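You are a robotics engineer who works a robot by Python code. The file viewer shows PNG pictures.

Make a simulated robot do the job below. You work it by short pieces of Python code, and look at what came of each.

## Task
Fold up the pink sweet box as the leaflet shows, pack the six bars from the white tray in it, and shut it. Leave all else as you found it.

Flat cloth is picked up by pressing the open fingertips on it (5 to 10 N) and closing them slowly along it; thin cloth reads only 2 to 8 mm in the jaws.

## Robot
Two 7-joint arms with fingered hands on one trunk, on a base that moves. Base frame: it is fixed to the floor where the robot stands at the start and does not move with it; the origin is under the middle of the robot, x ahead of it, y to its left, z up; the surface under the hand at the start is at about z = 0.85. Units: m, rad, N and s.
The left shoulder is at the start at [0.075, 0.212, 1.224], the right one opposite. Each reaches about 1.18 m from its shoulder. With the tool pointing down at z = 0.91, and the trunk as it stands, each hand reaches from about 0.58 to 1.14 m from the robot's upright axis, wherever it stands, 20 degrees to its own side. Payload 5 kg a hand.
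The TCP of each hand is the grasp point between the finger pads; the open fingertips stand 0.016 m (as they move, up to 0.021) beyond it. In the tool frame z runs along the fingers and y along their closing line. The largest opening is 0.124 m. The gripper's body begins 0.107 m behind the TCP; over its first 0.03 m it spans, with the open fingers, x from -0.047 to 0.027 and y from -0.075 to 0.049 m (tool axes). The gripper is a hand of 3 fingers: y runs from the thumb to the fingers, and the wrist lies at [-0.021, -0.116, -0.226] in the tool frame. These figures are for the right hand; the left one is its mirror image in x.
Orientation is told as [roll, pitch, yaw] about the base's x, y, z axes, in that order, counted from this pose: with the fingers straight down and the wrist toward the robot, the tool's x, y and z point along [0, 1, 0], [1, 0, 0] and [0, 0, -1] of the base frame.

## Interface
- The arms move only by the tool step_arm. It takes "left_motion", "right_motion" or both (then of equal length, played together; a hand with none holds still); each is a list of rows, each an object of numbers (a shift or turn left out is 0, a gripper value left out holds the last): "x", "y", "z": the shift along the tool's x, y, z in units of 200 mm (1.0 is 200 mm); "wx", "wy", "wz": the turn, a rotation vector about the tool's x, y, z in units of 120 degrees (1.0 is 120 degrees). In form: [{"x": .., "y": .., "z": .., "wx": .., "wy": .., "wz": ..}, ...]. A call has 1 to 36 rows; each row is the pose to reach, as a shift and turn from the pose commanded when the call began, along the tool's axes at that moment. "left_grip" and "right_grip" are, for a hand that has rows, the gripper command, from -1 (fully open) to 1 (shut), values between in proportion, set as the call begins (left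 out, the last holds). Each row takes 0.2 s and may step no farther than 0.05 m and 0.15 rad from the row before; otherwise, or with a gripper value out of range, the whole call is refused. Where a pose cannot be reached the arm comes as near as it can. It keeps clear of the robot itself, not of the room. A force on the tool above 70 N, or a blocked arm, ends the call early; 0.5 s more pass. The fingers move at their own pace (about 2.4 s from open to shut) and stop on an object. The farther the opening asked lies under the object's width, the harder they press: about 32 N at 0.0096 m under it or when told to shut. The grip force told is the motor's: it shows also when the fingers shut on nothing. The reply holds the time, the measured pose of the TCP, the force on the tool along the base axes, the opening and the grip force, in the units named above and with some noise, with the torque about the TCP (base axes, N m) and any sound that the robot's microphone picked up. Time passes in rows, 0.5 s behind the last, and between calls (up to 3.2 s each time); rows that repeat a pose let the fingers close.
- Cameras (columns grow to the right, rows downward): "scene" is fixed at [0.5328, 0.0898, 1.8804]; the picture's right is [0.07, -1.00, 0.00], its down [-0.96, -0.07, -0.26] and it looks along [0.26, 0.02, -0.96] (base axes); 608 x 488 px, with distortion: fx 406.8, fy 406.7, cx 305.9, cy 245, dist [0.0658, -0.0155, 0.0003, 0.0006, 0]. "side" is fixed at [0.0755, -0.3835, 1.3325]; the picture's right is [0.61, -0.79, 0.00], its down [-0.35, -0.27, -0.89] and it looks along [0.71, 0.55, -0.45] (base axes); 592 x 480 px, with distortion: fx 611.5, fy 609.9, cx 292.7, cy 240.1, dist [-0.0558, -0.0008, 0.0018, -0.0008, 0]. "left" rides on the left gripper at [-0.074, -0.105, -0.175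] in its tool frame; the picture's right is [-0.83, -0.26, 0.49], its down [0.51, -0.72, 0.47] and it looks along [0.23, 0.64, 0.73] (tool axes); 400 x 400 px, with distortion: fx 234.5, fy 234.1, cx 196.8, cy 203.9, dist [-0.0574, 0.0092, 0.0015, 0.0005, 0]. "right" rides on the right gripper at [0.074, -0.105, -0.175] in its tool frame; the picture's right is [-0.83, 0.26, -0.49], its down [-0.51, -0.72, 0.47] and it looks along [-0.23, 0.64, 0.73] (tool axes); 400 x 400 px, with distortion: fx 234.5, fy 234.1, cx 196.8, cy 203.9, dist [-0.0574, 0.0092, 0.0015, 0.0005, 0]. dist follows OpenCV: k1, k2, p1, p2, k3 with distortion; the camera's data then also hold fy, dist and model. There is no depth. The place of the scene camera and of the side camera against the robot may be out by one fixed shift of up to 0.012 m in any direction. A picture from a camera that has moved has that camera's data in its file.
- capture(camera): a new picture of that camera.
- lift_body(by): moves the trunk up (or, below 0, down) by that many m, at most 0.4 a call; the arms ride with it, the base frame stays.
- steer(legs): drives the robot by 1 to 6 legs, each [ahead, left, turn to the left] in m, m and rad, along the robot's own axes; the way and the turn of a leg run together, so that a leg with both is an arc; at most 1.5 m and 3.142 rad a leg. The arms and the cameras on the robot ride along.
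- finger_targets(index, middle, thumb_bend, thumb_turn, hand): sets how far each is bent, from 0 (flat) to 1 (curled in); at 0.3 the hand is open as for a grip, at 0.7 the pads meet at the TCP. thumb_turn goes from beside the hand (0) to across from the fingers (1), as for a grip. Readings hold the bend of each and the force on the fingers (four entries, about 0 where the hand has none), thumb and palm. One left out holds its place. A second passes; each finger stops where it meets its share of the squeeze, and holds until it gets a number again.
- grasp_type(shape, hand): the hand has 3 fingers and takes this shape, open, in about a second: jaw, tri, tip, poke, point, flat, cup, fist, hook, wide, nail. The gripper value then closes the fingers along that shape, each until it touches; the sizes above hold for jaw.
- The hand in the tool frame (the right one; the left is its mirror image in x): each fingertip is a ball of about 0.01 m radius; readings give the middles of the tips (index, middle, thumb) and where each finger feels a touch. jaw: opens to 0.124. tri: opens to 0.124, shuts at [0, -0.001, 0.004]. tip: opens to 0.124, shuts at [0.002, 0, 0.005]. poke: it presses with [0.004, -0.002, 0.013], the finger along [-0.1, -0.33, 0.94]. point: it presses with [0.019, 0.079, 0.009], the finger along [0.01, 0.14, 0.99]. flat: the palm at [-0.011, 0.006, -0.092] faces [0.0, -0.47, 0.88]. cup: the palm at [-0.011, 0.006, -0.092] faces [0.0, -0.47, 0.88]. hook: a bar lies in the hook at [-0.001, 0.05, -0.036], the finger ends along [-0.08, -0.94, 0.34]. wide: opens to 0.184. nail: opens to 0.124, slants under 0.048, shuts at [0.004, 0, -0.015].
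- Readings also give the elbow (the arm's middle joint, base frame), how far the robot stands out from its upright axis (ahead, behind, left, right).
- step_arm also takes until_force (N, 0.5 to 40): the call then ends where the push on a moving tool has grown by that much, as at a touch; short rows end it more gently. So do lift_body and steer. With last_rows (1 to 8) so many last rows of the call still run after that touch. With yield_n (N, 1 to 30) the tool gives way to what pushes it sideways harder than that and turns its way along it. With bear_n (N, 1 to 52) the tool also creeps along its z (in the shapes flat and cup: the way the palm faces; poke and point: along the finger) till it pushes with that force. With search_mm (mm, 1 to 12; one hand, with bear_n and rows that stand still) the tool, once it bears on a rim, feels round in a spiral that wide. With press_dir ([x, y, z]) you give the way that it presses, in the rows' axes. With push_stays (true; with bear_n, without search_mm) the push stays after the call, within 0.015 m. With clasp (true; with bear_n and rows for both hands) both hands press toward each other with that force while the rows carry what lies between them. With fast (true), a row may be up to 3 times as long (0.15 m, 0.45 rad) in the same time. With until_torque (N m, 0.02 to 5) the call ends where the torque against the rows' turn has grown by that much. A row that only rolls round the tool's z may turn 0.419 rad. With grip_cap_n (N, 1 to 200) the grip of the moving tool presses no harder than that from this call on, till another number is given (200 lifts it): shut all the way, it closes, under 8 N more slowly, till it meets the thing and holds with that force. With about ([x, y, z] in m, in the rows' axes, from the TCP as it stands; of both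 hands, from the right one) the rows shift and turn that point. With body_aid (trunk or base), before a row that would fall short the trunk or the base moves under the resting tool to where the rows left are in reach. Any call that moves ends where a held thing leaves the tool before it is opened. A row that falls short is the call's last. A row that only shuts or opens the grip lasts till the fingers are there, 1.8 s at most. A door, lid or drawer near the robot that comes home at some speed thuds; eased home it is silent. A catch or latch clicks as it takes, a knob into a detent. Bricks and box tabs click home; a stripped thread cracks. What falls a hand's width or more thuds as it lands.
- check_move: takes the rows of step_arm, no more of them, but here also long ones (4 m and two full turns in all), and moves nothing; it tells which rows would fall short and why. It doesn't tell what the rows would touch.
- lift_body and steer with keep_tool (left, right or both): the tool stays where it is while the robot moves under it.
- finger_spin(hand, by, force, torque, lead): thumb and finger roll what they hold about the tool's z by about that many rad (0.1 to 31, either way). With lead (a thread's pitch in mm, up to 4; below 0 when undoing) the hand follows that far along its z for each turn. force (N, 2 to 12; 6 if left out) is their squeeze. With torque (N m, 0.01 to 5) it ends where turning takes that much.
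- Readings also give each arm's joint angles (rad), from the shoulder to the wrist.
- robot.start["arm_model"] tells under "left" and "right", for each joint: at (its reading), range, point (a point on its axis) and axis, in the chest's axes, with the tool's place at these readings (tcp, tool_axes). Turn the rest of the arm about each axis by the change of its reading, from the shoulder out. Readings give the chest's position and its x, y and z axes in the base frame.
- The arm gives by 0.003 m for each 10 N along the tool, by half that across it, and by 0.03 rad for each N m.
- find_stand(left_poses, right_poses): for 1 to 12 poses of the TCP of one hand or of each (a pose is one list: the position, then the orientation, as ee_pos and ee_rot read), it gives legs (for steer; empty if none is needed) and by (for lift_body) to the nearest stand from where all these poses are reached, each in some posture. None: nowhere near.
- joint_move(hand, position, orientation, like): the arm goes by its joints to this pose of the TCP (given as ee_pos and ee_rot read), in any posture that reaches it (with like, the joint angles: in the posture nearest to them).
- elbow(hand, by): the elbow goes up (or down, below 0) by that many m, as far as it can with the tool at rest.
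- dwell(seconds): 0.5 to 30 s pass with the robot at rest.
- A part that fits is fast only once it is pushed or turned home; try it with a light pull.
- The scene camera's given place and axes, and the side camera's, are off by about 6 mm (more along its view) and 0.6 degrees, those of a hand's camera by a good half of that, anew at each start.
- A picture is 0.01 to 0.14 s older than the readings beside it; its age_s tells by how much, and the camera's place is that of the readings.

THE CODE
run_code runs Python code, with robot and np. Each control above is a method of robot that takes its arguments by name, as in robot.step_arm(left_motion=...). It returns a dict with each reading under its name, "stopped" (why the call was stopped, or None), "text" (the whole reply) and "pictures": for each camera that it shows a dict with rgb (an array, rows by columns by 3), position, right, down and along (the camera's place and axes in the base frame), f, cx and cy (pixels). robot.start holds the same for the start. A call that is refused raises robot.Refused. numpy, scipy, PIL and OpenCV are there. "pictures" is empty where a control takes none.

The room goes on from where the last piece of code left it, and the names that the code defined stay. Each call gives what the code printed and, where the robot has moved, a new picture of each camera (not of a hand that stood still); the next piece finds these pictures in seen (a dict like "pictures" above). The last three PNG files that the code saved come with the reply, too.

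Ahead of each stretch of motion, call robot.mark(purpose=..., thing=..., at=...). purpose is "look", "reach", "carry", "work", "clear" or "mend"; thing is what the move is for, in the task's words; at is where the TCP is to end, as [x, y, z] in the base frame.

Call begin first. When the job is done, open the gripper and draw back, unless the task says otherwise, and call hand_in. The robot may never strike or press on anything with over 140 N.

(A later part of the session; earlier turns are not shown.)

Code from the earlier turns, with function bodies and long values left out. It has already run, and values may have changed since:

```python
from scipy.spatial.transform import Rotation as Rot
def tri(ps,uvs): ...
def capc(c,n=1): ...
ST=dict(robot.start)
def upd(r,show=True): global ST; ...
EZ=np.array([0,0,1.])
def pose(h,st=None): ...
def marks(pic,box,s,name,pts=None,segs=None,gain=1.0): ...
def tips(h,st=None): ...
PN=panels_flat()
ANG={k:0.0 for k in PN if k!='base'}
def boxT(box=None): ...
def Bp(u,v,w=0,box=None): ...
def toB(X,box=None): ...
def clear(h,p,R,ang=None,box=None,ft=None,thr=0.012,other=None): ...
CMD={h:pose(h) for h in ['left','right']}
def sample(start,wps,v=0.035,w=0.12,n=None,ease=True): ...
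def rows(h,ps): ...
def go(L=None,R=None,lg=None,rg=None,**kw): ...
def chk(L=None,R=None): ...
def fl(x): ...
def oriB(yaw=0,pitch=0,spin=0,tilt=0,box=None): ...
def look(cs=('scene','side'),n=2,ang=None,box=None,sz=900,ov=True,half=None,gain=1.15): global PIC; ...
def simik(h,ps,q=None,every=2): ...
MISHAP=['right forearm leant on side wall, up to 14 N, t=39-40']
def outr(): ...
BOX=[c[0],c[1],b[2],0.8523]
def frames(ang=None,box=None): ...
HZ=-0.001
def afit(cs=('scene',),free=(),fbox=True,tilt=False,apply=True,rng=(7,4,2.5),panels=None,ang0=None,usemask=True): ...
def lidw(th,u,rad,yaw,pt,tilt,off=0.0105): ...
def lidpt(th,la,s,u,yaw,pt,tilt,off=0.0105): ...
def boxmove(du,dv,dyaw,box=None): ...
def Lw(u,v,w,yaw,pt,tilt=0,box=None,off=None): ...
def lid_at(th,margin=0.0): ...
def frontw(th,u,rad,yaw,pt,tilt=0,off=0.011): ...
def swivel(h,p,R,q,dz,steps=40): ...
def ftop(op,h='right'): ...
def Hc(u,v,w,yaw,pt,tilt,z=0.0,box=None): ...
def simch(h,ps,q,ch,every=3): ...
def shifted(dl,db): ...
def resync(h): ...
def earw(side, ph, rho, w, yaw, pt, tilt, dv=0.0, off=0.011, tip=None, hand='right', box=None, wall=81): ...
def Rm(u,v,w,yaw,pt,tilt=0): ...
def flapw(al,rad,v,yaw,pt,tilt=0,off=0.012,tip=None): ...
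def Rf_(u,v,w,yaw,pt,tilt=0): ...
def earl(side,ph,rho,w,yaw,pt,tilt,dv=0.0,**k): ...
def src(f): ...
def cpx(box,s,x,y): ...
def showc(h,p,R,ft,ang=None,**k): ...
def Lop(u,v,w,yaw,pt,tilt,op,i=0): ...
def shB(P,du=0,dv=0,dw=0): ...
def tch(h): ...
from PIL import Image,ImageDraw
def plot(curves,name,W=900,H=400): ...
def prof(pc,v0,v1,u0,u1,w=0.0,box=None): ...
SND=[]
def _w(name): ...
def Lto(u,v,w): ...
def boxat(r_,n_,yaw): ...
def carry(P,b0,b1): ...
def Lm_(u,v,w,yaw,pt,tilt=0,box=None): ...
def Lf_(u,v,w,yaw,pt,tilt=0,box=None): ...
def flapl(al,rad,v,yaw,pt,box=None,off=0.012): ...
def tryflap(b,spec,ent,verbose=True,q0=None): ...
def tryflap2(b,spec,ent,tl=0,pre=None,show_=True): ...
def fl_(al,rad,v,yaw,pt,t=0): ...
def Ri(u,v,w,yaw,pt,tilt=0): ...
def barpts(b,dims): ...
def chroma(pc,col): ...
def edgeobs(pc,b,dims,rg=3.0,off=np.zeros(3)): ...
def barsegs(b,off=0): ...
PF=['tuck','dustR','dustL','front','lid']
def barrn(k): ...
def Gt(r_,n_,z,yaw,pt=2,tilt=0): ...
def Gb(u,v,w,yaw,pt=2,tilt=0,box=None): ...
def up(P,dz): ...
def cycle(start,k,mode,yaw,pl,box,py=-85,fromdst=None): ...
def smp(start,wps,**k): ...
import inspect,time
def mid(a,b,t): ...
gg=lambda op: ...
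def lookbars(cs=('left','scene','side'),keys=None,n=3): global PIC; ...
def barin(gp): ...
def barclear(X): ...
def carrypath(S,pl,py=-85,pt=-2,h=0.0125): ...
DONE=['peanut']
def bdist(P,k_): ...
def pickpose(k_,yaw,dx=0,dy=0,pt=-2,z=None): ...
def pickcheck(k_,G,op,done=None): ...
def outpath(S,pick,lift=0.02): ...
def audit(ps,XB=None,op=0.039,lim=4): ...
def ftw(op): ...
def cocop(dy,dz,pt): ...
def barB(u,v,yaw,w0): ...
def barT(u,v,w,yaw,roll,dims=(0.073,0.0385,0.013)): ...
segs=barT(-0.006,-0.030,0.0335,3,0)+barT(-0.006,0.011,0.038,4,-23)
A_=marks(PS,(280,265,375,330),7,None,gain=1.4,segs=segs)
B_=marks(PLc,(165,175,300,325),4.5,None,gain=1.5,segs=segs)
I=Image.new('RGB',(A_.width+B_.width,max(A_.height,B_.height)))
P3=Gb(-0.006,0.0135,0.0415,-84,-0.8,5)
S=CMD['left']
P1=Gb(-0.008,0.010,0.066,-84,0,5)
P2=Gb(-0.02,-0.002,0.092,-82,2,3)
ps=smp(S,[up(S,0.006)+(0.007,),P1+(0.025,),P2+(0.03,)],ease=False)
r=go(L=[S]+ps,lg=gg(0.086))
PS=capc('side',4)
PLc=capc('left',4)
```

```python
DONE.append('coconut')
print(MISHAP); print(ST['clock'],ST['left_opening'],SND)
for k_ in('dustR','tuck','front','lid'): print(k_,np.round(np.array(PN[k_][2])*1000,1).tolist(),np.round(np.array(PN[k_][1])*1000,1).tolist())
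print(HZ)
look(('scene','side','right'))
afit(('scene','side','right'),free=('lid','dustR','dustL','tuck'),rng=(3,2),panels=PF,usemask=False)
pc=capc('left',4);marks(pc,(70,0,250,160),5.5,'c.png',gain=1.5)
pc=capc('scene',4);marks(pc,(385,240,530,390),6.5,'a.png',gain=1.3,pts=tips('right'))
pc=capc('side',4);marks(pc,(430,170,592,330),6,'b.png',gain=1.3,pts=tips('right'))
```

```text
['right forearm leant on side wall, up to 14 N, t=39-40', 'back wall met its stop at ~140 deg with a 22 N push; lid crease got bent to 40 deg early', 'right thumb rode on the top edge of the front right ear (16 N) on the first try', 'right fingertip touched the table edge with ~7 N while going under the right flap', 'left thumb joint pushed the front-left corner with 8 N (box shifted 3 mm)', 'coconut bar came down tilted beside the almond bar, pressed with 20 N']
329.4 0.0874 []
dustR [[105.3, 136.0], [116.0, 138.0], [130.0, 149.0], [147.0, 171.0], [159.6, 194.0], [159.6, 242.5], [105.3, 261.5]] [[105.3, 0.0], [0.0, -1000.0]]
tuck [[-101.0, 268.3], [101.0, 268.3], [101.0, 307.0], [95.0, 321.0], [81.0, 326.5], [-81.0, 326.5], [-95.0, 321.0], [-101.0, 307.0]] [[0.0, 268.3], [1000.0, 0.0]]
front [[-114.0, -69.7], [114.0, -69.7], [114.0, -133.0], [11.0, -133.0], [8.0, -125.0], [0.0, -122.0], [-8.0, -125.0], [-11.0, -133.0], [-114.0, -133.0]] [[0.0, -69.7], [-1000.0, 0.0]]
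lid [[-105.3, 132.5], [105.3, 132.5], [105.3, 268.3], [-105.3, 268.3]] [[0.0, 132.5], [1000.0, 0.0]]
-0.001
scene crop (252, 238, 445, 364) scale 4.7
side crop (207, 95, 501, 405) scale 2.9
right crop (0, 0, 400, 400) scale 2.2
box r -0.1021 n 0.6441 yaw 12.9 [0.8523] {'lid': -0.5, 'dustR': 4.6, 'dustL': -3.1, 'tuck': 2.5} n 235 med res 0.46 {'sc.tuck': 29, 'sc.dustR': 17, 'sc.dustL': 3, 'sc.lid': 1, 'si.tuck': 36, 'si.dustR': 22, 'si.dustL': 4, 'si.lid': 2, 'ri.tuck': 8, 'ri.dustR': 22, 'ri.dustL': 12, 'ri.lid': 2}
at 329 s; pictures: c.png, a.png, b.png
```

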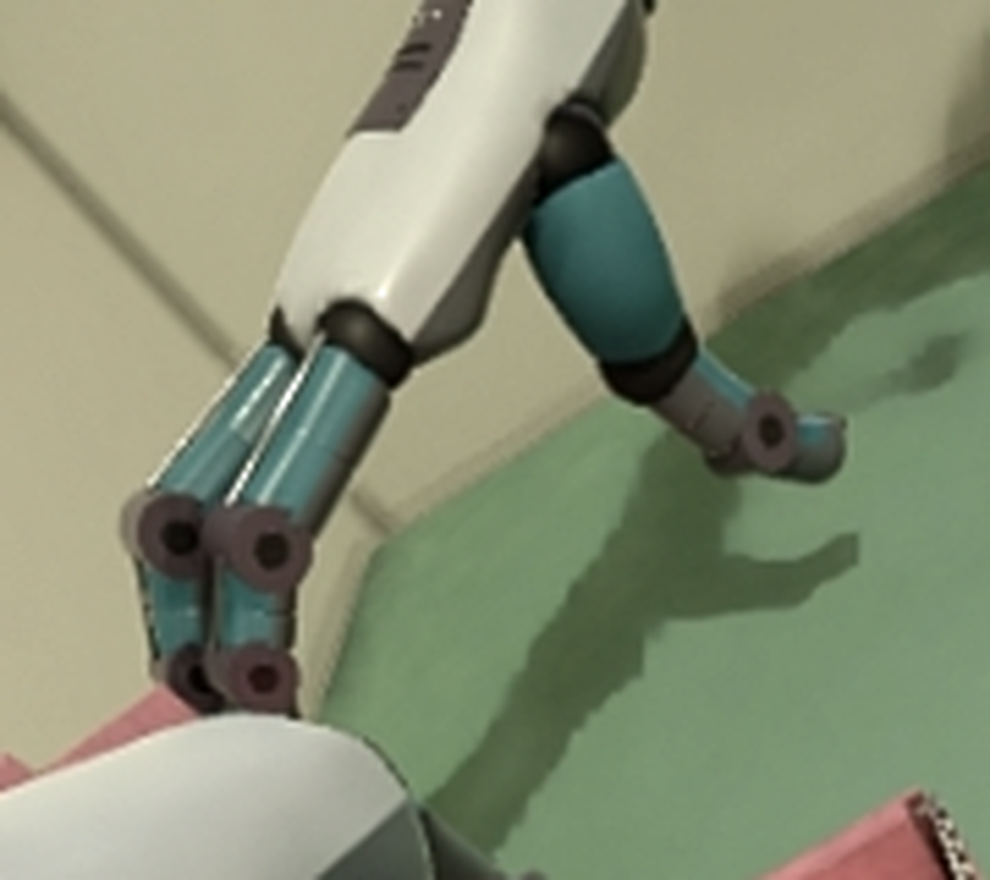

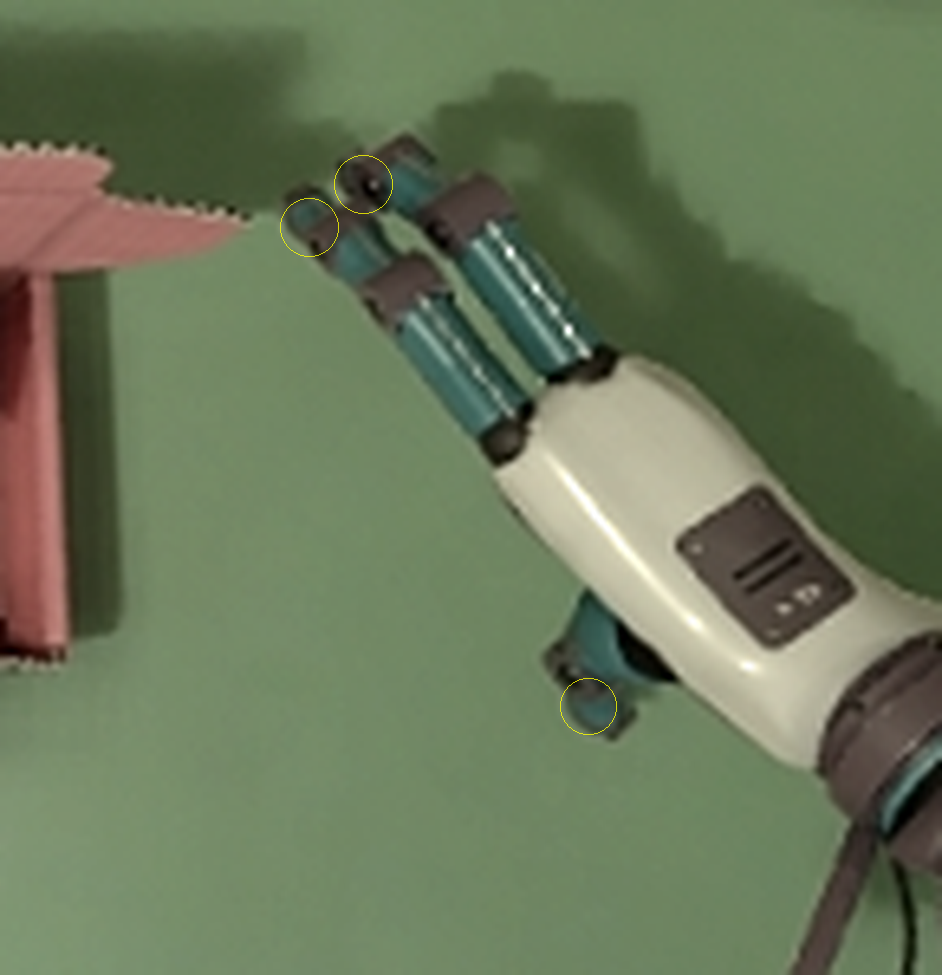

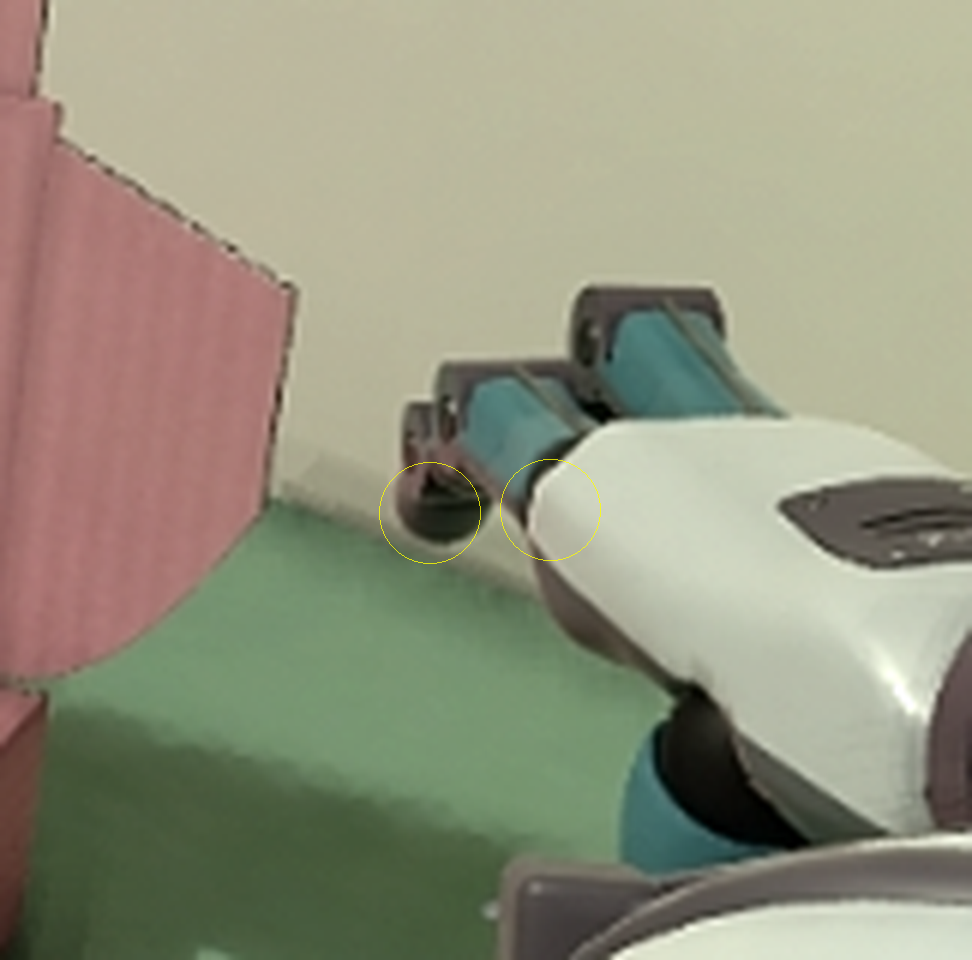

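```python
cl,cs,cd=capc('left',2),capc('scene',2),capc('side',2)
pR,RR=pose('right')
for nm,a,b,c in (('PIP',(271,549),(383,309),(447,408)),('DIP',(262,678),(318,245),(418,443)),('MCP',(350,335),(503,443),None),('thIP',(769,430),(562,670),None)):
    ps_=[cl,cs]+([cd] if c else []);uv=[cpx((70,0),5.5,*a),cpx((385,240),6.5,*b)]+([cpx((430,170),6,*c)] if c else [])
    X,e=tri(ps_,[np.array(u) for u in uv]);print(nm,np.round((X-pR)@RR*1000,1),e)
print(ST['right_fingertips'],ST['right_bend'],ST['left_bend'],ST['right_joint angles'],ST['left_joint angles'])
```

```text
PIP [ 20.4  83.5 -69.2] [array([-0.5,  0.1]), array([-0.2,  0.3]), array([0.6, 0.2])]
DIP [ 16.8 100.1 -40.7] [array([-0.7,  1. ]), array([0.7, 0.6]), array([-0.4, -0.2])]
MCP [  20.1   42.  -104.7] [array([ 0.2, -0.2]), array([-0. , -0.2])]
thIP [ 10.8 -75.1 -38.2] [array([-0.7,  0.5]), array([0.1, 0.6])]
[[0.0087, 0.1003, -0.0191], [-0.0163, 0.1024, -0.0179], [0.0, -0.1029, -0.0186]] [0.14, 0.16, 0.0, 1.0] [0.42, 0.42, 0.42, 0.99] [0.571, 0.752, -0.157, 1.496, 1.511, -1.012, -0.881] [1.566, 0.454, -1.669, 1.651, 1.279, -0.717, 0.03]
at 329 s; pictures: none, as the robot has not moved
```

```python
import math
from math import sin,cos,radians as rad_,degrees as deg_
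VH,WH,UH,LL=0.0697,0.063,0.1053,0.1358
FP=np.array([[0,3.5],[10.7,5.5],[24.7,16.5],[41.7,38.5],[54.3,61.5],[54.3,110],[0,129]])/1000   # (x,h)
TP=np.array([[-101,0],[101,0],[101,38.7],[95,52.7],[81,58.2],[-81,58.2],[-95,52.7],[-101,38.7]])/1000 # (u,s)
LP=np.array([[-UH,0],[UH,0],[UH,LL],[-UH,LL]])
def closest(P,poly):
    a=poly;b=np.roll(poly,-1,0);d=b-a
    t=np.clip(((P[:,None,:]-a)*d).sum(2)/(d*d).sum(1),0,1);C_=a+t[...,None]*d
    D=((P[:,None]-C_)**2).sum(2);j=D.argmin(1);c=C_[np.arange(len(P)),j]
    cr=d[:,0]*(P[:,None,1]-a[:,1])-d[:,1]*(P[:,None,0]-a[:,0]);ins=(cr>=0).all(1)
    c[ins]=P[ins];return c
def fingsph(h,ft=None):
    sx=1 if h=='right' else -1;S=[]
    def cap_(a,b,ra,rb,n):
        for t in np.linspace(0,1,n): S.append(np.r_[np.array(a)*(1-t)+np.array(b)*t,ra*(1-t)+rb*t])
    for x,e in((0.0087,0),(-0.016,0.003)):
        n_=5 if e==0 else 3
        cap_((x,0.1003,-0.0191),(x,0.100+e,-0.0407),0.0095,0.0098,n_);cap_((x,0.097+e,-0.046),(x,0.0835+e,-0.0692-e),0.0098,0.0118,n_+1);cap_((x,0.077,-0.075),(x,0.042,-0.105),0.0115,0.012,n_+3)
    S=np.array(S);S[:,0]*=sx;return S
def panels(q):
    bx,by,ps,ph,tl,tr_,tt=q;Rb=np.array([[cos(ps),-sin(ps),0],[sin(ps),cos(ps),0],[0,0,1]]);O=np.array([bx,by,0])
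    U=Rb[:,0];H=Rb@np.array([0,-sin(ph),cos(ph)]);N=Rb@np.array([0,-cos(ph),-sin(ph)]);Hg=O+Rb@np.array([0,VH,WH])
    return Rb,O,U,H,N,Hg,{'lid':(Hg,U,H,LP),'dR':(Hg+UH*U,cos(tr_)*U+sin(tr_)*N,H,FP),'dL':(Hg-UH*U,-cos(tl)*U+sin(tl)*N,H,FP),'tk':(Hg+LL*H,U,cos(tt)*H+sin(tt)*N,TP)}
def dens(poly,idx,n): return np.concatenate([np.linspace(poly[i],poly[i+1],n,endpoint=False) for i in idx]+[poly[idx[-1]+1][None]])
FE=dens(FP,[0,1,2,3,4,5],8);TE=np.array([[u,s] for u in(-0.07,0.07) for s in np.linspace(0.0582,0.003,12)])
def simlid(paths,sph,q0,mu=1.0,muw=0.4,mut=0.4,W=3.0,kc=2500.,thr=0.3,state=None,sub=260,verbose=1,every=1):
    """paths: {hand:[(p,R)...]} in the start box frame"""
    q=np.array(q0,float);Lc=np.array([218,126,126,202.]);k=2.15e-5*Lc*57.3*(1-0.25*thr);My=1.6e-4*Lc;sl=0.9e-5*Lc*57.3
    st=state or {'pl':q[3:].copy(),'br':{},'tb':np.zeros((4,2)),'fr':np.zeros(4)};pl=st['pl'];Hh=k*sl/(k-sl);y0=My*(1-thr)*k/(k-sl)
    feet=np.array([[-.09,-.05],[.09,-.05],[.09,.05],[-.09,.05]]);mob=np.array([1,1,90,55,300,300,260])*0.045/kc
    n=len(next(iter(paths.values())));out=[];prev={};br=st['br'];dq=np.zeros(7);vel=np.zeros(7)
    for i in range(n-1):
        for s in range(sub):
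            t=min(1,(s+1)/(sub*0.8));Rb,O,U,H,N,Hg,Pn=panels(q);Q=np.zeros(7);Fz=0;FH={};nb={}
            def jac(nm,X):
                J=np.zeros((3,7));J[0,0]=J[1,1]=1;J[0,2]=-(X[1]-O[1]);J[1,2]=X[0]-O[0]
                if nm=='box': return J
                d=X-Hg;J[:,3]=(d@H)*N-(d@N)*H
                if nm in('dR','dL'):
                    sg=1 if nm=='dR' else -1;d=X-Pn[nm][0];J[:,5 if sg>0 else 4]=(d@U)*sg*N-(d@N)*sg*U
                if nm=='tk': d=X-Pn['tk'][0];J[:,6]=(d@H)*N-(d@N)*H
                return J
            def contact(key,pen,nrm,J,vother,m_,kk):
                fn=kk*pen;b=br.get(key,np.zeros(3));b=b-kk*(J@dq-vother);b=b-(b@nrm)*nrm;l=math.sqrt(b@b)
                if l>m_*fn: b=b*m_*fn/l
                nb[key]=b;return fn*nrm+b
            for h,ps in paths.items():
                X=(ps[i][0]+sph[h][:,:3]@ps[i][1].T)*(1-t)+(ps[i+1][0]+sph[h][:,:3]@ps[i+1][1].T)*t;dX=X-prev.get(h,X);prev[h]=X;FH[h]=np.zeros(3)
                for nm,(o,e1,e2,poly) in Pn.items():
                    e3=np.cross(e1,e2) if 0 else np.array([e1[1]*e2[2]-e1[2]*e2[1],e1[2]*e2[0]-e1[0]*e2[2],e1[0]*e2[1]-e1[1]*e2[0]])
                    D=X-o;z=D@e3;m=np.where(np.abs(z)<sph[h][:,3]+0.00115)[0]
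                    if not len(m): continue
                    P2=np.c_[D[m]@e1,D[m]@e2];c=closest(P2,poly);Cw=o+c[:,:1]*e1+c[:,1:]*e2;V=Cw-X[m];dist=np.sqrt((V*V).sum(1));pen=sph[h][m,3]+0.00115-dist;j=pen.argmax()
                    if pen[j]>0:
                        nrm=V[j]/dist[j];Xc=Cw[j]-nrm*0.00115;J=jac(nm,Xc);Rrel=0
                        F=contact((h,nm),pen[j],nrm,J,dX[m[j]],mu,kc);Q+=J.T@F;Fz+=F[2];FH[h]+=F;st[h+'c']=(nm,int(m[j]),np.round(c[j]*1000).tolist())
                # back wall as a stop
                Xl=(X-O)@Rb;m=np.where((Xl[:,2]<0.062)&(np.abs(Xl[:,0])<0.114)&(Xl[:,1]>0.06)&(Xl[:,1]<0.0709+sph[h][:,3]))[0]
                if len(m):
                    pen=0.0709+sph[h][m,3]-Xl[m,1];j=pen.argmax();nrm=-Rb[:,1];J=jac('box',X[m[j]]+nrm*0.01);F=contact((h,'back'),pen[j],nrm,J,dX[m[j]],mu,kc);Q+=J.T@F;Fz+=F[2];FH[h]+=F
            for nm,sg in(('dR',1),('dL',-1)):
                o,e1,e2,_=Pn[nm];E=o+FE[:,:1]*e1+FE[:,1:]*e2;El=(E-O)@Rb;a=sg*El[:,0]+0.00115-0.109;b=0.0635-El[:,2];cc=0.121-sg*El[:,0]
                ok=(a>0)&(b>0)&(cc>0)
                if ok.any():
                    en=np.cross(e1,e2);en*=np.sign(en@U*sg)
                    pen=np.where(ok,np.minimum(a,b),-1);j=pen.argmax()
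                    if 0<j<len(E)-1 and min(a[j],b[j])>0.4*max(a[j],b[j]):
                        tg=E[j+1]-E[j-1];nrm=np.cross(tg,Rb[:,1]);nrm/=np.linalg.norm(nrm);nrm*=np.sign(nrm@(EZ-sg*U));p_=(a[j]*abs(nrm@U)+b[j]*abs(nrm[2]))/2
                    else: nrm=-sg*U if a[j]<b[j] else EZ;p_=pen[j]
                    J=jac(nm,E[j])-jac('box',E[j]);F=contact((nm,'w'),p_,nrm,J,0,muw,kc*1.5);Q+=J.T@F
            o,e1,e2,_=Pn['tk'];E=o+TE[:,:1]*e1+TE[:,1:]*e2;El=(E-O)@Rb;a=-0.0685-El[:,1]+0.00115;b=0.0635-El[:,2];ok=(a>0)&(b>0)&(a<0.004)
            if ok.any():
                pen=np.where(ok,np.minimum(a,b),-1);j=pen.argmax();Xc=E[j]-U*((E[j]-O)@U);nrm=Rb[:,1] if a[j]<b[j] else EZ
                J=jac('tk',Xc)-jac('box',Xc);F=contact(('tk','w'),pen[j],nrm,J,0,muw,kc*1.5);Q+=J.T@F
            Nn=max(W-Fz,0)/4
            for j in range(4):
                r_=Rb[:2,:2]@feet[j];v=dq[:2]+dq[2]*np.array([-r_[1],r_[0]]);b=st['tb'][j]-kc*0.5*v;l=math.hypot(*b)
                if l>mut*Nn: b*=mut*Nn/l
                st['tb'][j]=b;Q[:2]+=b;Q[2]+=r_[0]*b[1]-r_[1]*b[0]
            M=k*(q[3:]-pl);ex=M-Hh*(pl-np.array(q0[3:])*0);ov=np.abs(ex)-y0;pl+=np.where(ov>0,np.sign(ex)*ov/(k+Hh),0);M=k*(q[3:]-pl)
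            st['fr']=np.clip(st['fr']+dq[3:]*3,-My*thr,My*thr);Q[3:]-=M+st['fr'];Q[3]+=0.02*sin(q[3])
            br=nb;vel=0.8*vel+mob*Q;dq=np.clip(vel,-0.002,0.002);q=q+dq
        out.append(q.copy())
        if verbose and (i%every==0 or i==n-2): print(i+1,'box %.1f %.1f %.1f lid %.0f dL %.0f dR %.0f tk %.0f'%(q[0]*1e3,q[1]*1e3,deg_(q[2]),*np.degrees(q[3:])),{h[0]:(np.round(F,1).tolist(),st.get(h+'c')) for h,F in FH.items()})
    st['br']=br;return q,st
def inB(P): O,Rb=boxT();return ((P[0]-O)@Rb,Rb.T@P[1])
IXW=np.array([0.0087,0.1003,-0.0191])
def Hp(h,u,v,w,yaw,pt):
    s=1 if h=='right' else -1;R=oriB(s*yaw,pt,0,0);return (Bp(s*u,v,w)-R@(IXW*[s,1,1]),R)
SPH={h:fingsph(h) for h in('left','right')}
def touchpose(th,ph,yaw,pt,x_=0.049,h_=0.074,pre=0.0):
    # tip beside flap point (x_,h_), pushed out along the flap normal till the finger just touches (minus pre)
    q=[0,0,0,rad_(ph),rad_(th),rad_(th),0];Rb,O,U,H,N,Hg,Pn=panels(q);o,e1,e2,poly=Pn['dR'];out=-(cos(rad_(th))*N-sin(rad_(th))*U)
    R=inB(Hp('right',0,0,0,yaw,pt))[1];d=0.04
    while d>-0.01:
        tip=o+x_*e1+h_*e2+d*out;X=tip+(SPH['right'][:,:3]-IXW)@R.T;D=X-o;c=closest(np.c_[D@e1,D@e2],poly);dist=np.linalg.norm(o+c[:,:1]*e1+c[:,1:]*e2-X,axis=1)-SPH['right'][:,3]-0.00115
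        if dist.min()<-pre: break
        d-=0.0001
    return np.round(tip,4),int(dist.argmin()),round(d,4)
for th,ph,yaw,x_ in((0,0,35,0.058),(0,0,35,0.054),(15,4,35,0.054),(30,7,33,0.052),(45,8,28,0.05),(60,8,20,0.048),(75,8,14,0.046),(92,8,8,0.044)):
    print(th,ph,yaw,touchpose(th,ph,yaw,30,x_))
```

```text
0 0 35 (array([0.1633, 0.0833, 0.137 ]), 3, 0.0136)
0 0 35 (array([0.1593, 0.0892, 0.137 ]), 5, 0.0195)
15 4 35 (array([0.161 , 0.0636, 0.1368]), 3, 0.0135)
30 7 33 (array([0.1564, 0.0454, 0.1346]), 3, 0.0122)
45 8 28 (array([0.1489, 0.0325, 0.1325]), 3, 0.0116)
60 8 20 (array([0.1391, 0.0238, 0.1313]), 3, 0.0113)
75 8 14 (array([0.1274, 0.0181, 0.1305]), 0, 0.0106)
92 8 8 (array([0.1144, 0.0155, 0.1301]), 0, 0.0106)
at 329 s; pictures: none, as the robot has not moved
```

```python
def dragpt(ph,x_,h_,u):
    a=rad_(ph);return (u,VH-h_*sin(a)-x_*cos(a),WH+h_*cos(a)-x_*sin(a))
WP1=[(0.164,0.089,0.137,35,30),(0.160,0.080,0.137,35,30),(0.158,0.0636,0.1368,35,30),(0.154,0.0454,0.1346,33,30),(0.1475,0.0325,0.1325,28,30),(0.138,0.0238,0.1313,20,30),(0.1265,0.018,0.1305,14,30),(0.1135,0.0155,0.1301,8,30)]
WP2=[dragpt(ph,0.044,0.074,0.1135)+(8,pt) for ph,pt in((18,27),(28,23),(38,19),(48,15))]
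print(np.round(WP2,4))
def mk(WP,eL=(0,0,0),eR=(0,0,0),n=2):
    A=np.array(WP);A=np.concatenate([np.linspace(A[i],A[i+1],n,endpoint=False) for i in range(len(A)-1)]+[A[-1:]])
    return {h:[inB(Hp(h,a[0]+e[0],a[1]+e[1],a[2]+e[2],a[3],a[4])) for a in A] for h,e in(('left',eL),('right',eR))}
q0=[0,0,0,rad_(-0.6),rad_(0),rad_(4.6),rad_(2.5)]
t0=time.time()
for mu in(1.0,0.4):
    print('mu',mu);q,st=simlid(mk(WP1+WP2),SPH,q0,mu=mu,every=2,sub=200)
print(time.time()-t0)
```

```text
[[ 0.1135  0.005   0.1198  8.     27.    ]
 [ 0.1135 -0.0039  0.1077  8.     23.    ]
 [ 0.1135 -0.0105  0.0942  8.     19.    ]
 [ 0.1135 -0.0147  0.0798  8.     15.    ]]
mu 1.0
1 box 0.2 -0.0 -0.0 lid -0 dL 1 dR 5 tk 2 {'l': ([0.8, -0.1, -0.0], ('dL', 4, [54.0, 93.0])), 'r': ([0.0, 0.0, 0.0], None)}
3 box 1.1 -0.7 -0.2 lid 2 dL 10 dR 12 tk 2 {'l': ([3.9, -0.1, 0.6], ('dL', 4, [54.0, 93.0])), 'r': ([-3.6, 0.1, 0.8], ('dR', 5, [54.0, 96.0]))}
5 box 1.5 -3.3 -0.1 lid 3 dL 23 dR 26 tk 2 {'l': ([2.2, -0.1, -0.0], ('dL', 4, [54.0, 92.0])), 'r': ([-2.0, -0.1, 0.4], ('dR', 5, [54.0, 96.0]))}
7 box 1.5 -5.2 -0.2 lid 5 dL 36 dR 39 tk 2 {'l': ([1.7, -0.1, -0.2], ('dL', 4, [54.0, 92.0])), 'r': ([-1.7, -0.2, 0.3], ('dR', 5, [54.0, 95.0]))}
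9 box 1.5 -5.8 -0.3 lid 6 dL 51 dR 53 tk 2 {'l': ([1.8, 0.0, -0.4], ('dL', 4, [54.0, 92.0])), 'r': ([-1.7, -0.1, 0.1], ('dR', 5, [54.0, 95.0]))}
11 box 1.5 -5.9 -0.4 lid 6 dL 65 dR 68 tk 2 {'l': ([2.0, 0.3, -0.4], ('dL', 4, [54.0, 92.0])), 'r': ([-1.7, -0.4, 0.1], ('dR', 5, [54.0, 95.0]))}
13 box 1.4 -6.1 -0.6 lid 6 dL 81 dR 85 tk 2 {'l': ([2.8, 0.6, -0.6], ('dL', 0, [43.0, 72.0])), 'r': ([-2.9, -0.5, -0.3], ('dR', 0, [39.0, 72.0]))}
15 box 1.2 -5.8 -0.8 lid 12 dL 90 dR 94 tk 2 {'l': ([3.0, 1.2, -1.0], ('dL', 0, [41.0, 72.0])), 'r': ([-3.3, 0.2, -1.7], ('dR', 0, [38.0, 71.0]))}
17 box 1.2 -5.3 -0.9 lid 23 dL 90 dR 94 tk 2 {'l': ([3.0, 1.3, -0.9], ('dL', 0, [41.0, 72.0])), 'r': ([-3.2, 1.0, -2.1], ('dR', 0, [37.0, 71.0]))}
19 box 1.3 -4.9 -0.9 lid 33 dL 90 dR 94 tk 2 {'l': ([3.0, 1.1, -0.5], ('dL', 0, [41.0, 72.0])), 'r': ([-3.0, 1.0, -1.9], ('dR', 0, [38.0, 70.0]))}
21 box 1.3 -4.7 -0.9 lid 44 dL 90 dR 94 tk 2 {'l': ([3.0, 1.0, -0.1], ('dL', 0, [41.0, 72.0])), 'r': ([-3.0, 0.9, -1.9], ('dR', 0, [38.0, 70.0]))}
22 box 1.1 -4.5 -0.8 lid 49 dL 90 dR 93 tk 2 {'l': ([3.0, 0.6, 0.1], ('dL', 0, [41.0, 72.0])), 'r': ([-3.6, 1.0, -2.0], ('dR', 4, [27.0, 88.0]))}
mu 0.4
1 box 0.1 -0.0 -0.0 lid -0 dL 1 dR 5 tk 2 {'l': ([0.7, -0.1, -0.0], ('dL', 4, [54.0, 93.0])), 'r': ([0.0, 0.0, 0.0], None)}
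3 box 0.6 -1.3 0.2 lid 4 dL 7 dR 10 tk 2 {'l': ([1.5, -0.2, 0.4], ('dL', 5, [54.0, 96.0])), 'r': ([-1.2, -0.2, 0.1], ('dR', 5, [54.0, 96.0]))}
5 box 1.4 -5.7 0.1 lid 8 dL 16 dR 19 tk 2 {'l': ([2.0, -0.3, 0.0], ('dL', 5, [54.0, 97.0])), 'r': ([-2.3, -0.1, 0.3], ('dR', 6, [54.0, 100.0]))}
7 box 1.1 -8.5 0.4 lid 9 dL 31 dR 34 tk 2 {'l': ([1.7, -0.2, -0.2], ('dL', 6, [54.0, 100.0])), 'r': ([-1.7, -0.2, 0.3], ('dR', 6, [54.0, 100.0]))}
9 box 1.1 -9.0 0.3 lid 8 dL 47 dR 50 tk 2 {'l': ([1.9, 0.2, -0.3], ('dL', 6, [54.0, 100.0])), 'r': ([-1.8, -0.1, -0.2], ('dR', 6, [54.0, 100.0]))}
11 box 1.1 -9.0 0.3 lid 8 dL 64 dR 66 tk 2 {'l': ([1.9, 0.1, -0.1], ('dL', 6, [54.0, 100.0])), 'r': ([-1.8, -0.2, -0.2], ('dR', 6, [54.0, 100.0]))}
13 box 1.0 -9.1 0.2 lid 8 dL 80 dR 83 tk 2 {'l': ([3.2, 0.2, -0.1], ('dL', 0, [36.0, 73.0])), 'r': ([-3.2, -0.3, -0.4], ('dR', 0, [36.0, 73.0]))}
15 box 1.0 -9.0 0.2 lid 13 dL 90 dR 93 tk 2 {'l': ([3.5, 0.2, -0.8], ('dL', 0, [35.0, 72.0])), 'r': ([-3.5, 0.1, -0.7], ('dR', 0, [35.0, 72.0]))}
17 box 1.0 -9.0 0.2 lid 22 dL 90 dR 93 tk 2 {'l': ([3.4, 0.0, -0.7], ('dL', 0, [36.0, 70.0])), 'r': ([-3.4, 0.1, -0.6], ('dR', 0, [36.0, 70.0]))}
19 box 1.0 -9.1 0.2 lid 31 dL 90 dR 93 tk 2 {'l': ([3.2, -0.1, -0.7], ('dL', 0, [38.0, 67.0])), 'r': ([-3.3, 0.0, -0.6], ('dR', 0, [38.0, 68.0]))}
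21 box 1.0 -9.1 0.2 lid 39 dL 90 dR 93 tk 2 {'l': ([2.9, -0.1, -0.7], ('dL', 0, [42.0, 64.0])), 'r': ([-2.9, -0.1, -0.6], ('dR', 0, [42.0, 65.0]))}
22 box 1.0 -9.2 0.2 lid 42 dL 90 dR 93 tk 2 {'l': ([2.7, -0.3, -0.7], ('dL', 0, [45.0, 62.0])), 'r': ([-2.8, -0.1, -0.6], ('dR', 0, [45.0, 63.0]))}
13.11557650566101
at 329 s; pictures: none, as the robot has not moved
```

```python
WP1=[(0.164,0.090,0.138,35,30),(0.160,0.082,0.138,35,30),(0.158,0.0665,0.138,35,30),(0.154,0.049,0.1365,33,30),(0.1475,0.0365,0.135,28,30),(0.138,0.028,0.134,20,30),(0.1265,0.022,0.1335,13,30),(0.1135,0.019,0.1335,6,30)]
WP2=[dragpt(ph,0.042,0.077,0.1135)+(6,pt) for ph,pt in((18,27),(28,23),(38,19),(46,16),(52,14))]
rel=[tuple(np.array(WP2[-1])+[d,0,e,0,0]) for d,e in((0.004,0.001),(0.012,0.004),(0.03,0.01))]
print(np.round(WP2,4))
for mu,eL,eR,W,dl,thr in((1.0,(0.003,0,0),(-0.001,0,0),2.2,-3,0.3),(1.0,(-0.002,-0.003,0),(0.003,0.003,0),3,-3,0.8),(0.4,(0.003,0.002,0.002),(0.002,0.002,0.002),3,-3,0.8),(1.5,(-0.002,-0.003,0),(-0.002,-0.003,0),2.2,-3,0.0),(0.7,(0,0,0),(0,0,0),3,0,0.3)):
    print('mu',mu,eL,eR,W,dl,thr);q0[4]=rad_(dl);q,st=simlid(mk(WP1+WP2+rel,eL,eR),SPH,q0,mu=mu,W=W,thr=thr,every=4,sub=200)
```

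```text
[[ 0.1135  0.006   0.1233  6.     27.    ]
 [ 0.1135 -0.0035  0.1113  6.     23.    ]
 [ 0.1135 -0.0108  0.0978  6.     19.    ]
 [ 0.1135 -0.0149  0.0863  6.     16.    ]
 [ 0.1135 -0.0168  0.0773  6.     14.    ]]
mu 1.0 (0.003, 0, 0) (-0.001, 0, 0) 2.2 -3 0.3
1 box 0.0 0.0 0.0 lid -1 dL -3 dR 5 tk 2 {'l': ([0.0, 0.0, 0.0], None), 'r': ([0.0, 0.0, 0.0], None)}
5 box 2.7 -3.6 0.7 lid 1 dL 17 dR 29 tk 2 {'l': ([3.6, 0.3, -1.1], ('dL', 3, [54.0, 88.0])), 'r': ([-2.8, 0.2, -0.3], ('dR', 5, [54.0, 96.0]))}
9 box 3.2 -4.2 0.0 lid 4 dL 46 dR 56 tk 2 {'l': ([2.2, 0.4, -1.3], ('dL', 3, [54.0, 88.0])), 'r': ([-1.8, -0.0, 0.1], ('dR', 5, [54.0, 96.0]))}
13 box 1.7 -4.2 -1.3 lid 4 dL 78 dR 87 tk 2 {'l': ([2.1, 0.4, -0.5], ('dL', 4, [54.0, 93.0])), 'r': ([-3.1, -0.4, -0.0], ('dR', 0, [37.0, 74.0]))}
17 box -0.4 -4.8 -1.7 lid 21 dL 88 dR 93 tk 2 {'l': ([2.7, 0.1, 0.9], ('dL', 0, [44.0, 74.0])), 'r': ([-3.1, 0.1, -2.3], ('dR', 0, [37.0, 72.0]))}
21 box -0.3 -4.8 -1.7 lid 40 dL 89 dR 93 tk 2 {'l': ([2.8, -0.0, 0.7], ('dL', 0, [44.0, 74.0])), 'r': ([-2.9, 0.3, -2.2], ('dR', 0, [38.0, 70.0]))}
25 box -0.6 -4.7 -1.5 lid 50 dL 87 dR 89 tk 2 {'l': ([1.6, -0.4, 1.0], ('dL', 0, [44.0, 74.0])), 'r': ([-2.5, 0.5, -2.1], ('dR', 0, [40.0, 70.0]))}
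29 box -0.9 -4.7 -1.5 lid 50 dL 87 dR 87 tk 2 {'l': ([0.0, 0.0, 0.0], ('dL', 0, [44.0, 75.0])), 'r': ([0.0, 0.0, 0.0], ('dR', 0, [40.0, 70.0]))}
30 box -0.9 -4.7 -1.5 lid 50 dL 87 dR 87 tk 2 {'l': ([0.0, 0.0, 0.0], ('dL', 0, [44.0, 75.0])), 'r': ([0.0, 0.0, 0.0], ('dR', 0, [40.0, 70.0]))}
mu 1.0 (-0.002, -0.003, 0) (0.003, 0.003, 0) 3 -3 0.8
1 box 2.4 -1.0 -0.1 lid 0 dL -1 dR 5 tk 2 {'l': ([1.1, -0.4, -0.1], ('dL', 4, [54.0, 94.0])), 'r': ([0.0, 0.0, 0.0], None)}
5 box 5.6 -9.6 0.3 lid 3 dL 15 dR 19 tk 2 {'l': ([4.9, 0.3, -0.1], ('dL', 4, [54.0, 93.0])), 'r': ([-4.5, 0.3, 0.1], ('dR', 6, [54.0, 99.0]))}
9 box 5.5 -9.6 0.4 lid 4 dL 47 dR 52 tk 2 {'l': ([2.1, 0.3, -0.5], ('dL', 4, [54.0, 92.0])), 'r': ([-2.1, 0.4, -1.4], ('dR', 6, [54.0, 98.0]))}
13 box 5.0 -9.4 0.1 lid 4 dL 79 dR 84 tk 2 {'l': ([2.2, 1.0, -0.5], ('dL', 5, [54.0, 96.0])), 'r': ([-3.4, -0.6, -1.3], ('dR', 0, [33.0, 73.0]))}
17 box 4.6 -9.1 -0.1 lid 21 dL 88 dR 95 tk 2 {'l': ([3.1, 1.3, -0.1], ('dL', 0, [39.0, 73.0])), 'r': ([-3.9, 0.6, -3.0], ('dR', 0, [32.0, 71.0]))}
21 box 4.2 -7.3 0.4 lid 41 dL 88 dR 94 tk 2 {'l': ([3.1, 0.8, 0.0], ('dL', 0, [39.0, 73.0])), 'r': ([-3.7, 1.2, -2.3], ('dR', 4, [26.0, 90.0]))}
25 box 3.0 -4.5 1.9 lid 51 dL 87 dR 90 tk 2 {'l': ([2.0, -0.0, -1.7], ('dL', 0, [41.0, 72.0])), 'r': ([-3.0, 1.0, -0.1], ('dR', 9, [25.0, 118.0]))}
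29 box 2.7 -4.6 2.0 lid 50 dL 87 dR 87 tk 2 {'l': ([0.0, 0.0, 0.0], ('dL', 0, [41.0, 72.0])), 'r': ([0.0, 0.0, 0.0], ('dR', 0, [42.0, 74.0]))}
30 box 2.7 -4.6 2.0 lid 50 dL 87 dR 87 tk 2 {'l': ([0.0, 0.0, 0.0], ('dL', 0, [41.0, 72.0])), 'r': ([0.0, 0.0, 0.0], ('dR', 0, [42.0, 74.0]))}
mu 0.4 (0.003, 0.002, 0.002) (0.002, 0.002, 0.002) 3 -3 0.8
1 box 0.0 0.0 0.0 lid -1 dL -3 dR 5 tk 2 {'l': ([0.0, 0.0, 0.0], None), 'r': ([0.0, 0.0, 0.0], None)}
5 box 0.6 -6.0 0.7 lid 7 dL 8 dR 13 tk 2 {'l': ([2.6, -0.2, 0.2], ('dL', 5, [54.0, 99.0])), 'r': ([-2.3, -0.3, 0.1], ('dR', 5, [54.0, 100.0]))}
9 box 1.1 -9.3 0.6 lid 8 dL 41 dR 45 tk 2 {'l': ([2.0, 0.1, 0.1], ('dL', 7, [54.0, 106.0])), 'r': ([-1.7, -0.1, -0.3], ('dR', 7, [54.0, 107.0]))}
13 box 1.0 -9.2 0.6 lid 7 dL 77 dR 80 tk 2 {'l': ([2.1, 0.4, 0.1], ('dL', 8, [54.0, 109.0])), 'r': ([-2.0, 0.0, -0.5], ('dR', 7, [54.0, 106.0]))}
17 box 0.5 -9.3 0.6 lid 23 dL 86 dR 89 tk 2 {'l': ([3.6, 0.2, -0.9], ('dL', 0, [30.0, 74.0])), 'r': ([-3.8, 0.3, -0.9], ('dR', 0, [32.0, 75.0]))}
21 box 0.4 -9.4 0.6 lid 42 dL 86 dR 89 tk 2 {'l': ([3.0, 0.1, -0.9], ('dL', 0, [32.0, 70.0])), 'r': ([-3.6, 0.3, -1.0], ('dR', 0, [33.0, 72.0]))}
25 box -0.1 -9.6 0.5 lid 50 dL 87 dR 87 tk 2 {'l': ([0.0, 0.0, 0.0], ('dL', 0, [35.0, 67.0])), 'r': ([-0.8, -0.2, -0.3], ('dR', 0, [37.0, 69.0]))}
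29 box 0.1 -9.5 0.6 lid 50 dL 87 dR 87 tk 2 {'l': ([0.0, 0.0, 0.0], ('dL', 0, [35.0, 67.0])), 'r': ([0.0, 0.0, 0.0], ('dR', 0, [37.0, 69.0]))}
30 box 0.1 -9.5 0.6 lid 50 dL 87 dR 87 tk 2 {'l': ([0.0, 0.0, 0.0], ('dL', 0, [35.0, 67.0])), 'r': ([0.0, 0.0, 0.0], ('dR', 0, [37.0, 69.0]))}
mu 1.5 (-0.002, -0.003, 0) (-0.002, -0.003, 0) 2.2 -3 0.0
1 box 1.9 -0.6 -0.3 lid 1 dL -0 dR 5 tk 2 {'l': ([2.2, -0.2, -0.1], ('dL', 4, [54.0, 94.0])), 'r': ([-1.4, 0.1, 0.1], ('dR', 5, [54.0, 97.0]))}
5 box 3.5 -3.7 -0.2 lid 2 dL 24 dR 31 tk 2 {'l': ([2.0, -0.1, 0.0], ('dL', 4, [54.0, 93.0])), 'r': ([-1.9, -0.1, 0.6], ('dR', 6, [54.0, 99.0]))}
9 box 3.6 -8.1 -0.7 lid 4 dL 50 dR 57 tk 2 {'l': ([2.0, 0.2, -0.7], ('dL', 4, [54.0, 93.0])), 'r': ([-1.7, -0.2, 0.2], ('dR', 6, [54.0, 99.0]))}
13 box 0.5 -9.4 -1.9 lid 4 dL 84 dR 87 tk 2 {'l': ([2.8, 0.2, -0.2], ('dL', 0, [42.0, 74.0])), 'r': ([-3.5, -0.3, -0.0], ('dR', 0, [34.0, 73.0]))}
17 box -0.9 -9.8 -2.1 lid 21 dL 95 dR 94 tk 2 {'l': ([3.1, 0.9, 1.4], ('dL', 0, [41.0, 75.0])), 'r': ([-3.8, 0.8, -4.4], ('dR', 0, [33.0, 72.0]))}
21 box -0.9 -7.8 -3.3 lid 40 dL 97 dR 93 tk 2 {'l': ([3.4, 1.3, 1.4], ('dL', 4, [38.0, 96.0])), 'r': ([-3.4, 0.1, -4.2], ('dR', 0, [36.0, 68.0]))}
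25 box -0.6 -5.7 -4.6 lid 47 dL 96 dR 90 tk 2 {'l': ([3.1, 0.6, 1.2], ('dL', 7, [40.0, 113.0])), 'r': ([-2.7, -0.3, -3.7], ('dR', 0, [40.0, 64.0]))}
29 box 0.7 -6.3 -4.2 lid 39 dL 83 dR 83 tk 2 {'l': ([0.0, 0.0, 0.0], ('dL', 0, [54.0, 77.0])), 'r': ([0.0, 0.0, 0.0], ('dR', 0, [41.0, 65.0]))}
30 box 0.7 -6.3 -4.2 lid 36 dL 81 dR 81 tk 2 {'l': ([0.0, 0.0, 0.0], ('dL', 0, [54.0, 77.0])), 'r': ([0.0, 0.0, 0.0], ('dR', 0, [41.0, 65.0]))}
mu 0.7 (0, 0, 0) (0, 0, 0) 3 0 0.3
1 box 0.0 -0.0 -0.0 lid -1 dL 0 dR 5 tk 2 {'l': ([0.2, -0.1, -0.0], ('dL', 4, [54.0, 94.0])), 'r': ([0.0, 0.0, 0.0], None)}
5 box 1.4 -5.6 0.2 lid 4 dL 17 dR 21 tk 2 {'l': ([2.9, -0.0, 0.7], ('dL', 5, [54.0, 97.0])), 'r': ([-2.3, -0.1, 0.0], ('dR', 5, [54.0, 97.0]))}
9 box 1.7 -7.2 -0.1 lid 5 dL 48 dR 52 tk 2 {'l': ([2.2, 0.4, -0.1], ('dL', 5, [54.0, 97.0])), 'r': ([-1.8, 0.0, -1.0], ('dR', 6, [54.0, 100.0]))}
13 box 1.2 -7.4 -0.4 lid 5 dL 80 dR 84 tk 2 {'l': ([2.4, 0.5, 0.4], ('dL', 4, [48.0, 93.0])), 'r': ([-3.2, -0.6, -0.8], ('dR', 0, [36.0, 74.0]))}
17 box 1.2 -7.5 -0.6 lid 22 dL 90 dR 94 tk 2 {'l': ([3.3, 0.6, -0.5], ('dL', 0, [38.0, 73.0])), 'r': ([-3.4, 0.5, -1.6], ('dR', 0, [35.0, 73.0]))}
21 box 1.0 -6.7 -0.5 lid 42 dL 90 dR 93 tk 2 {'l': ([3.3, 0.9, -1.1], ('dL', 0, [37.0, 73.0])), 'r': ([-3.8, 1.2, -1.2], ('dR', 0, [36.0, 72.0]))}
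25 box 0.2 -4.5 0.8 lid 52 dL 89 dR 90 tk 2 {'l': ([2.7, 0.2, -1.5], ('dL', 0, [38.0, 72.0])), 'r': ([-2.6, 0.9, -0.0], ('dR', 0, [40.0, 75.0]))}
29 box 0.1 -4.7 0.7 lid 51 dL 87 dR 87 tk 2 {'l': ([0.0, 0.0, 0.0], ('dL', 0, [39.0, 73.0])), 'r': ([0.0, 0.0, 0.0], ('dR', 0, [40.0, 75.0]))}
30 box 0.1 -4.7 0.7 lid 51 dL 87 dR 87 tk 2 {'l': ([0.0, 0.0, 0.0], ('dL', 0, [39.0, 73.0])), 'r': ([0.0, 0.0, 0.0], ('dR', 0, [40.0, 75.0]))}
at 329 s; pictures: none, as the robot has not moved
```

```python
BOX[:]=boxat(-0.1018,0.6443,12.6);ANG.update(lid=-0.7,dustR=4.6,dustL=0,tuck=2.5)
PRE=(0.169,0.092,0.138,35,30)
SL=CMD['left'];SR=CMD['right']
wl=[Hp('left',0.02,-0.012,0.118,76,7),Hp('left',0.11,-0.008,0.125,60,16),Hp('left',0.175,0.035,0.134,43,25),Hp('left',0.179,0.075,0.138,37,29)+(0.025,),Hp('left',*PRE)+(0.012,)]
print(np.round(toB(SL[0]+SL[1]@(IXW*[-1,1,1]))*1000))
pl_=smp(SL,wl,v=0.04,w=0.125);n_=len(pl_);print(n_)
pr_=[SR]*(n_-6)+sample(SR,[Hp('right',*PRE)],n=6)
for i,(p,R) in enumerate(pl_):
    op=min(0.184,0.087+0.015*i)
    print(i,np.round(toB(p+np.array(ftw(op))@R.T)*1000).astype(int).tolist(),clear('left',p,R,ft=ftw(op)),clear('left',p,R,ft=ftw(0.184)))
print(clear('right',*pr_[-1],ft=ftw(0.184)*np.array([-1,1,1])))
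ql=simik('left',pl_,every=4);qr=simik('right',pr_[-6:],every=5)
WP2=[dragpt(ph,0.042,0.077,0.1135)+(yw,pt) for ph,yw,pt in((18,8,27),(28,9,23),(38,10,19),(46,10,16),(52,10,14))]
WP1[-1]=(0.1135,0.019,0.1335,8,30)
for h,q_ in(('left',ql),('right',qr)):
    print(h);simik(h,[Hp(h,*a) for a in WP1+WP2],q=q_,every=2)
fl_=smp(pl_[-1],[Hp('left',*a) for a in WP1+WP2]);fr_=sample(pr_[-1],[Hp('right',*a) for a in WP1+WP2],n=len(fl_))
chk(pl_+fl_,pr_+fr_)
```

```text
[ 80.  -0. 118.]
13
0 [[15, -9, 91], [11, 16, 92], [-93, -17, 88]] {} {}
1 [[-16, -14, 91], [-20, 10, 92], [-138, -30, 83]] {} {}
2 [[-43, -18, 93], [-49, 6, 93], [-179, -42, 78]] {} {}
3 [[-70, -19, 98], [-78, 5, 98], [-216, -60, 73]] {} {}
4 [[-96, -18, 106], [-107, 5, 106], [-249, -79, 69]] {} {}
5 [[-119, -10, 115], [-132, 11, 115], [-275, -93, 65]] {} {}
6 [[-142, 6, 125], [-157, 25, 126], [-298, -100, 61]] {} {}
7 [[-164, 24, 132], [-181, 42, 132], [-310, -99, 54]] {} {}
8 [[-175, 42, 135], [-193, 59, 135], [-305, -90, 48]] {} {}
9 [[-177, 71, 138], [-197, 86, 138], [-296, -67, 42]] {'index-dustL': 6.7} {'index-dustL': 6.7}
10 [[-175, 86, 139], [-195, 100, 139], [-289, -54, 40]] {'index-dustL': 10.2} {'index-dustL': 10.2}
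11 [[-171, 92, 139], [-191, 106, 139], [-281, -49, 38]] {'index-dustL': 9.2} {'index-dustL': 9.2}
12 [[-168, 93, 139], [-188, 108, 139], [-278, -48, 38]] {'index-dustL': 7.6} {'index-dustL': 7.6}
{'index-dustR': 9.7}
0 [ 1.56  0.51 -1.67  1.7   1.26 -0.7   0.06] 0.0 el -0.66 0.41 1.25 {}
4 [ 1.35  0.86 -1.56  2.03  0.76 -0.59  0.52] 0.0 el -0.80 0.29 1.21 {}
8 [ 0.92  0.96 -1.23  2.14  0.06 -0.7   1.07] 0.0 el -0.83 0.19 1.13 {}
12 [ 0.87  0.86 -1.16  2.05 -0.08 -0.75  1.16] 0.0 el -0.80 0.20 1.10 {}
0 [ 0.57  0.74 -0.15  1.49  1.52 -1.01 -0.89] 0.0001 el 0.29 0.14 1.03 {}
5 [ 0.58  0.66 -0.12  1.42  1.61 -0.99 -1.05] 0.0 el 0.26 0.16 1.01 {}
left
0 [ 0.87  0.85 -1.16  2.05 -0.08 -0.76  1.16] 0.0 el -0.79 0.21 1.10 {}
2 [ 0.85  0.85 -1.16  2.09 -0.12 -0.81  1.17] 0.0 el -0.79 0.20 1.09 {}
4 [ 0.77  0.76 -1.15  2.16 -0.24 -1.03  1.22] 0.0 el -0.76 0.19 1.05 {}
6 [ 0.72  0.54 -1.15  2.14 -0.42 -1.4   1.25] 0.0 el -0.68 0.20 0.99 {}
8 [ 0.7   0.45 -1.16  2.12 -0.44 -1.54  1.24] 0.0 el -0.63 0.21 0.97 {}
10 [ 0.69  0.45 -1.13  2.15 -0.29 -1.57  1.19] 0.0 el -0.64 0.20 0.97 {}
12 [ 0.69  0.44 -1.11  2.14 -0.21 -1.6   1.18] 0.0002 el -0.63 0.20 0.97 {}
right
0 [ 0.57  0.66 -0.12  1.44  1.61 -0.98 -1.04] 0.0 el 0.26 0.15 1.01 {}
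2 [ 0.51  0.68 -0.1   1.51  1.61 -0.97 -1.01] 0.0 el 0.27 0.13 1.01 {}
4 [ 0.35  0.71 -0.06  1.7   1.49 -0.82 -0.83] 0.0 el 0.28 0.07 1.00 {}
6 [ 0.2   0.66 -0.04  1.94  0.96 -0.67 -0.29] 0.0001 el 0.26 0.02 0.98 {}
8 [ 0.15  0.58 -0.01  2.03  0.73 -0.77 -0.13] 0.0 el 0.23 -0.00 0.95 {}
10 [ 0.16  0.64 -0.03  2.04  0.76 -0.9  -0.11] 0.0 el 0.25 0.00 0.97 {}
12 [ 0.18  0.65 -0.05  2.04  0.75 -0.98 -0.08] 0.0 el 0.26 0.01 0.97 {}
every row is in reach
left fingertips at the last pose, as now bent (base frame): [[0.589, 0.115, 0.896], [0.591, 0.138, 0.896], [0.486, 0.136, 0.871]]
right fingertips at the last pose, as now bent (base frame): [[0.643, -0.116, 0.929], [0.65, -0.14, 0.929], [0.453, -0.171, 0.88]]
at 329 s; pictures: scene, side
```

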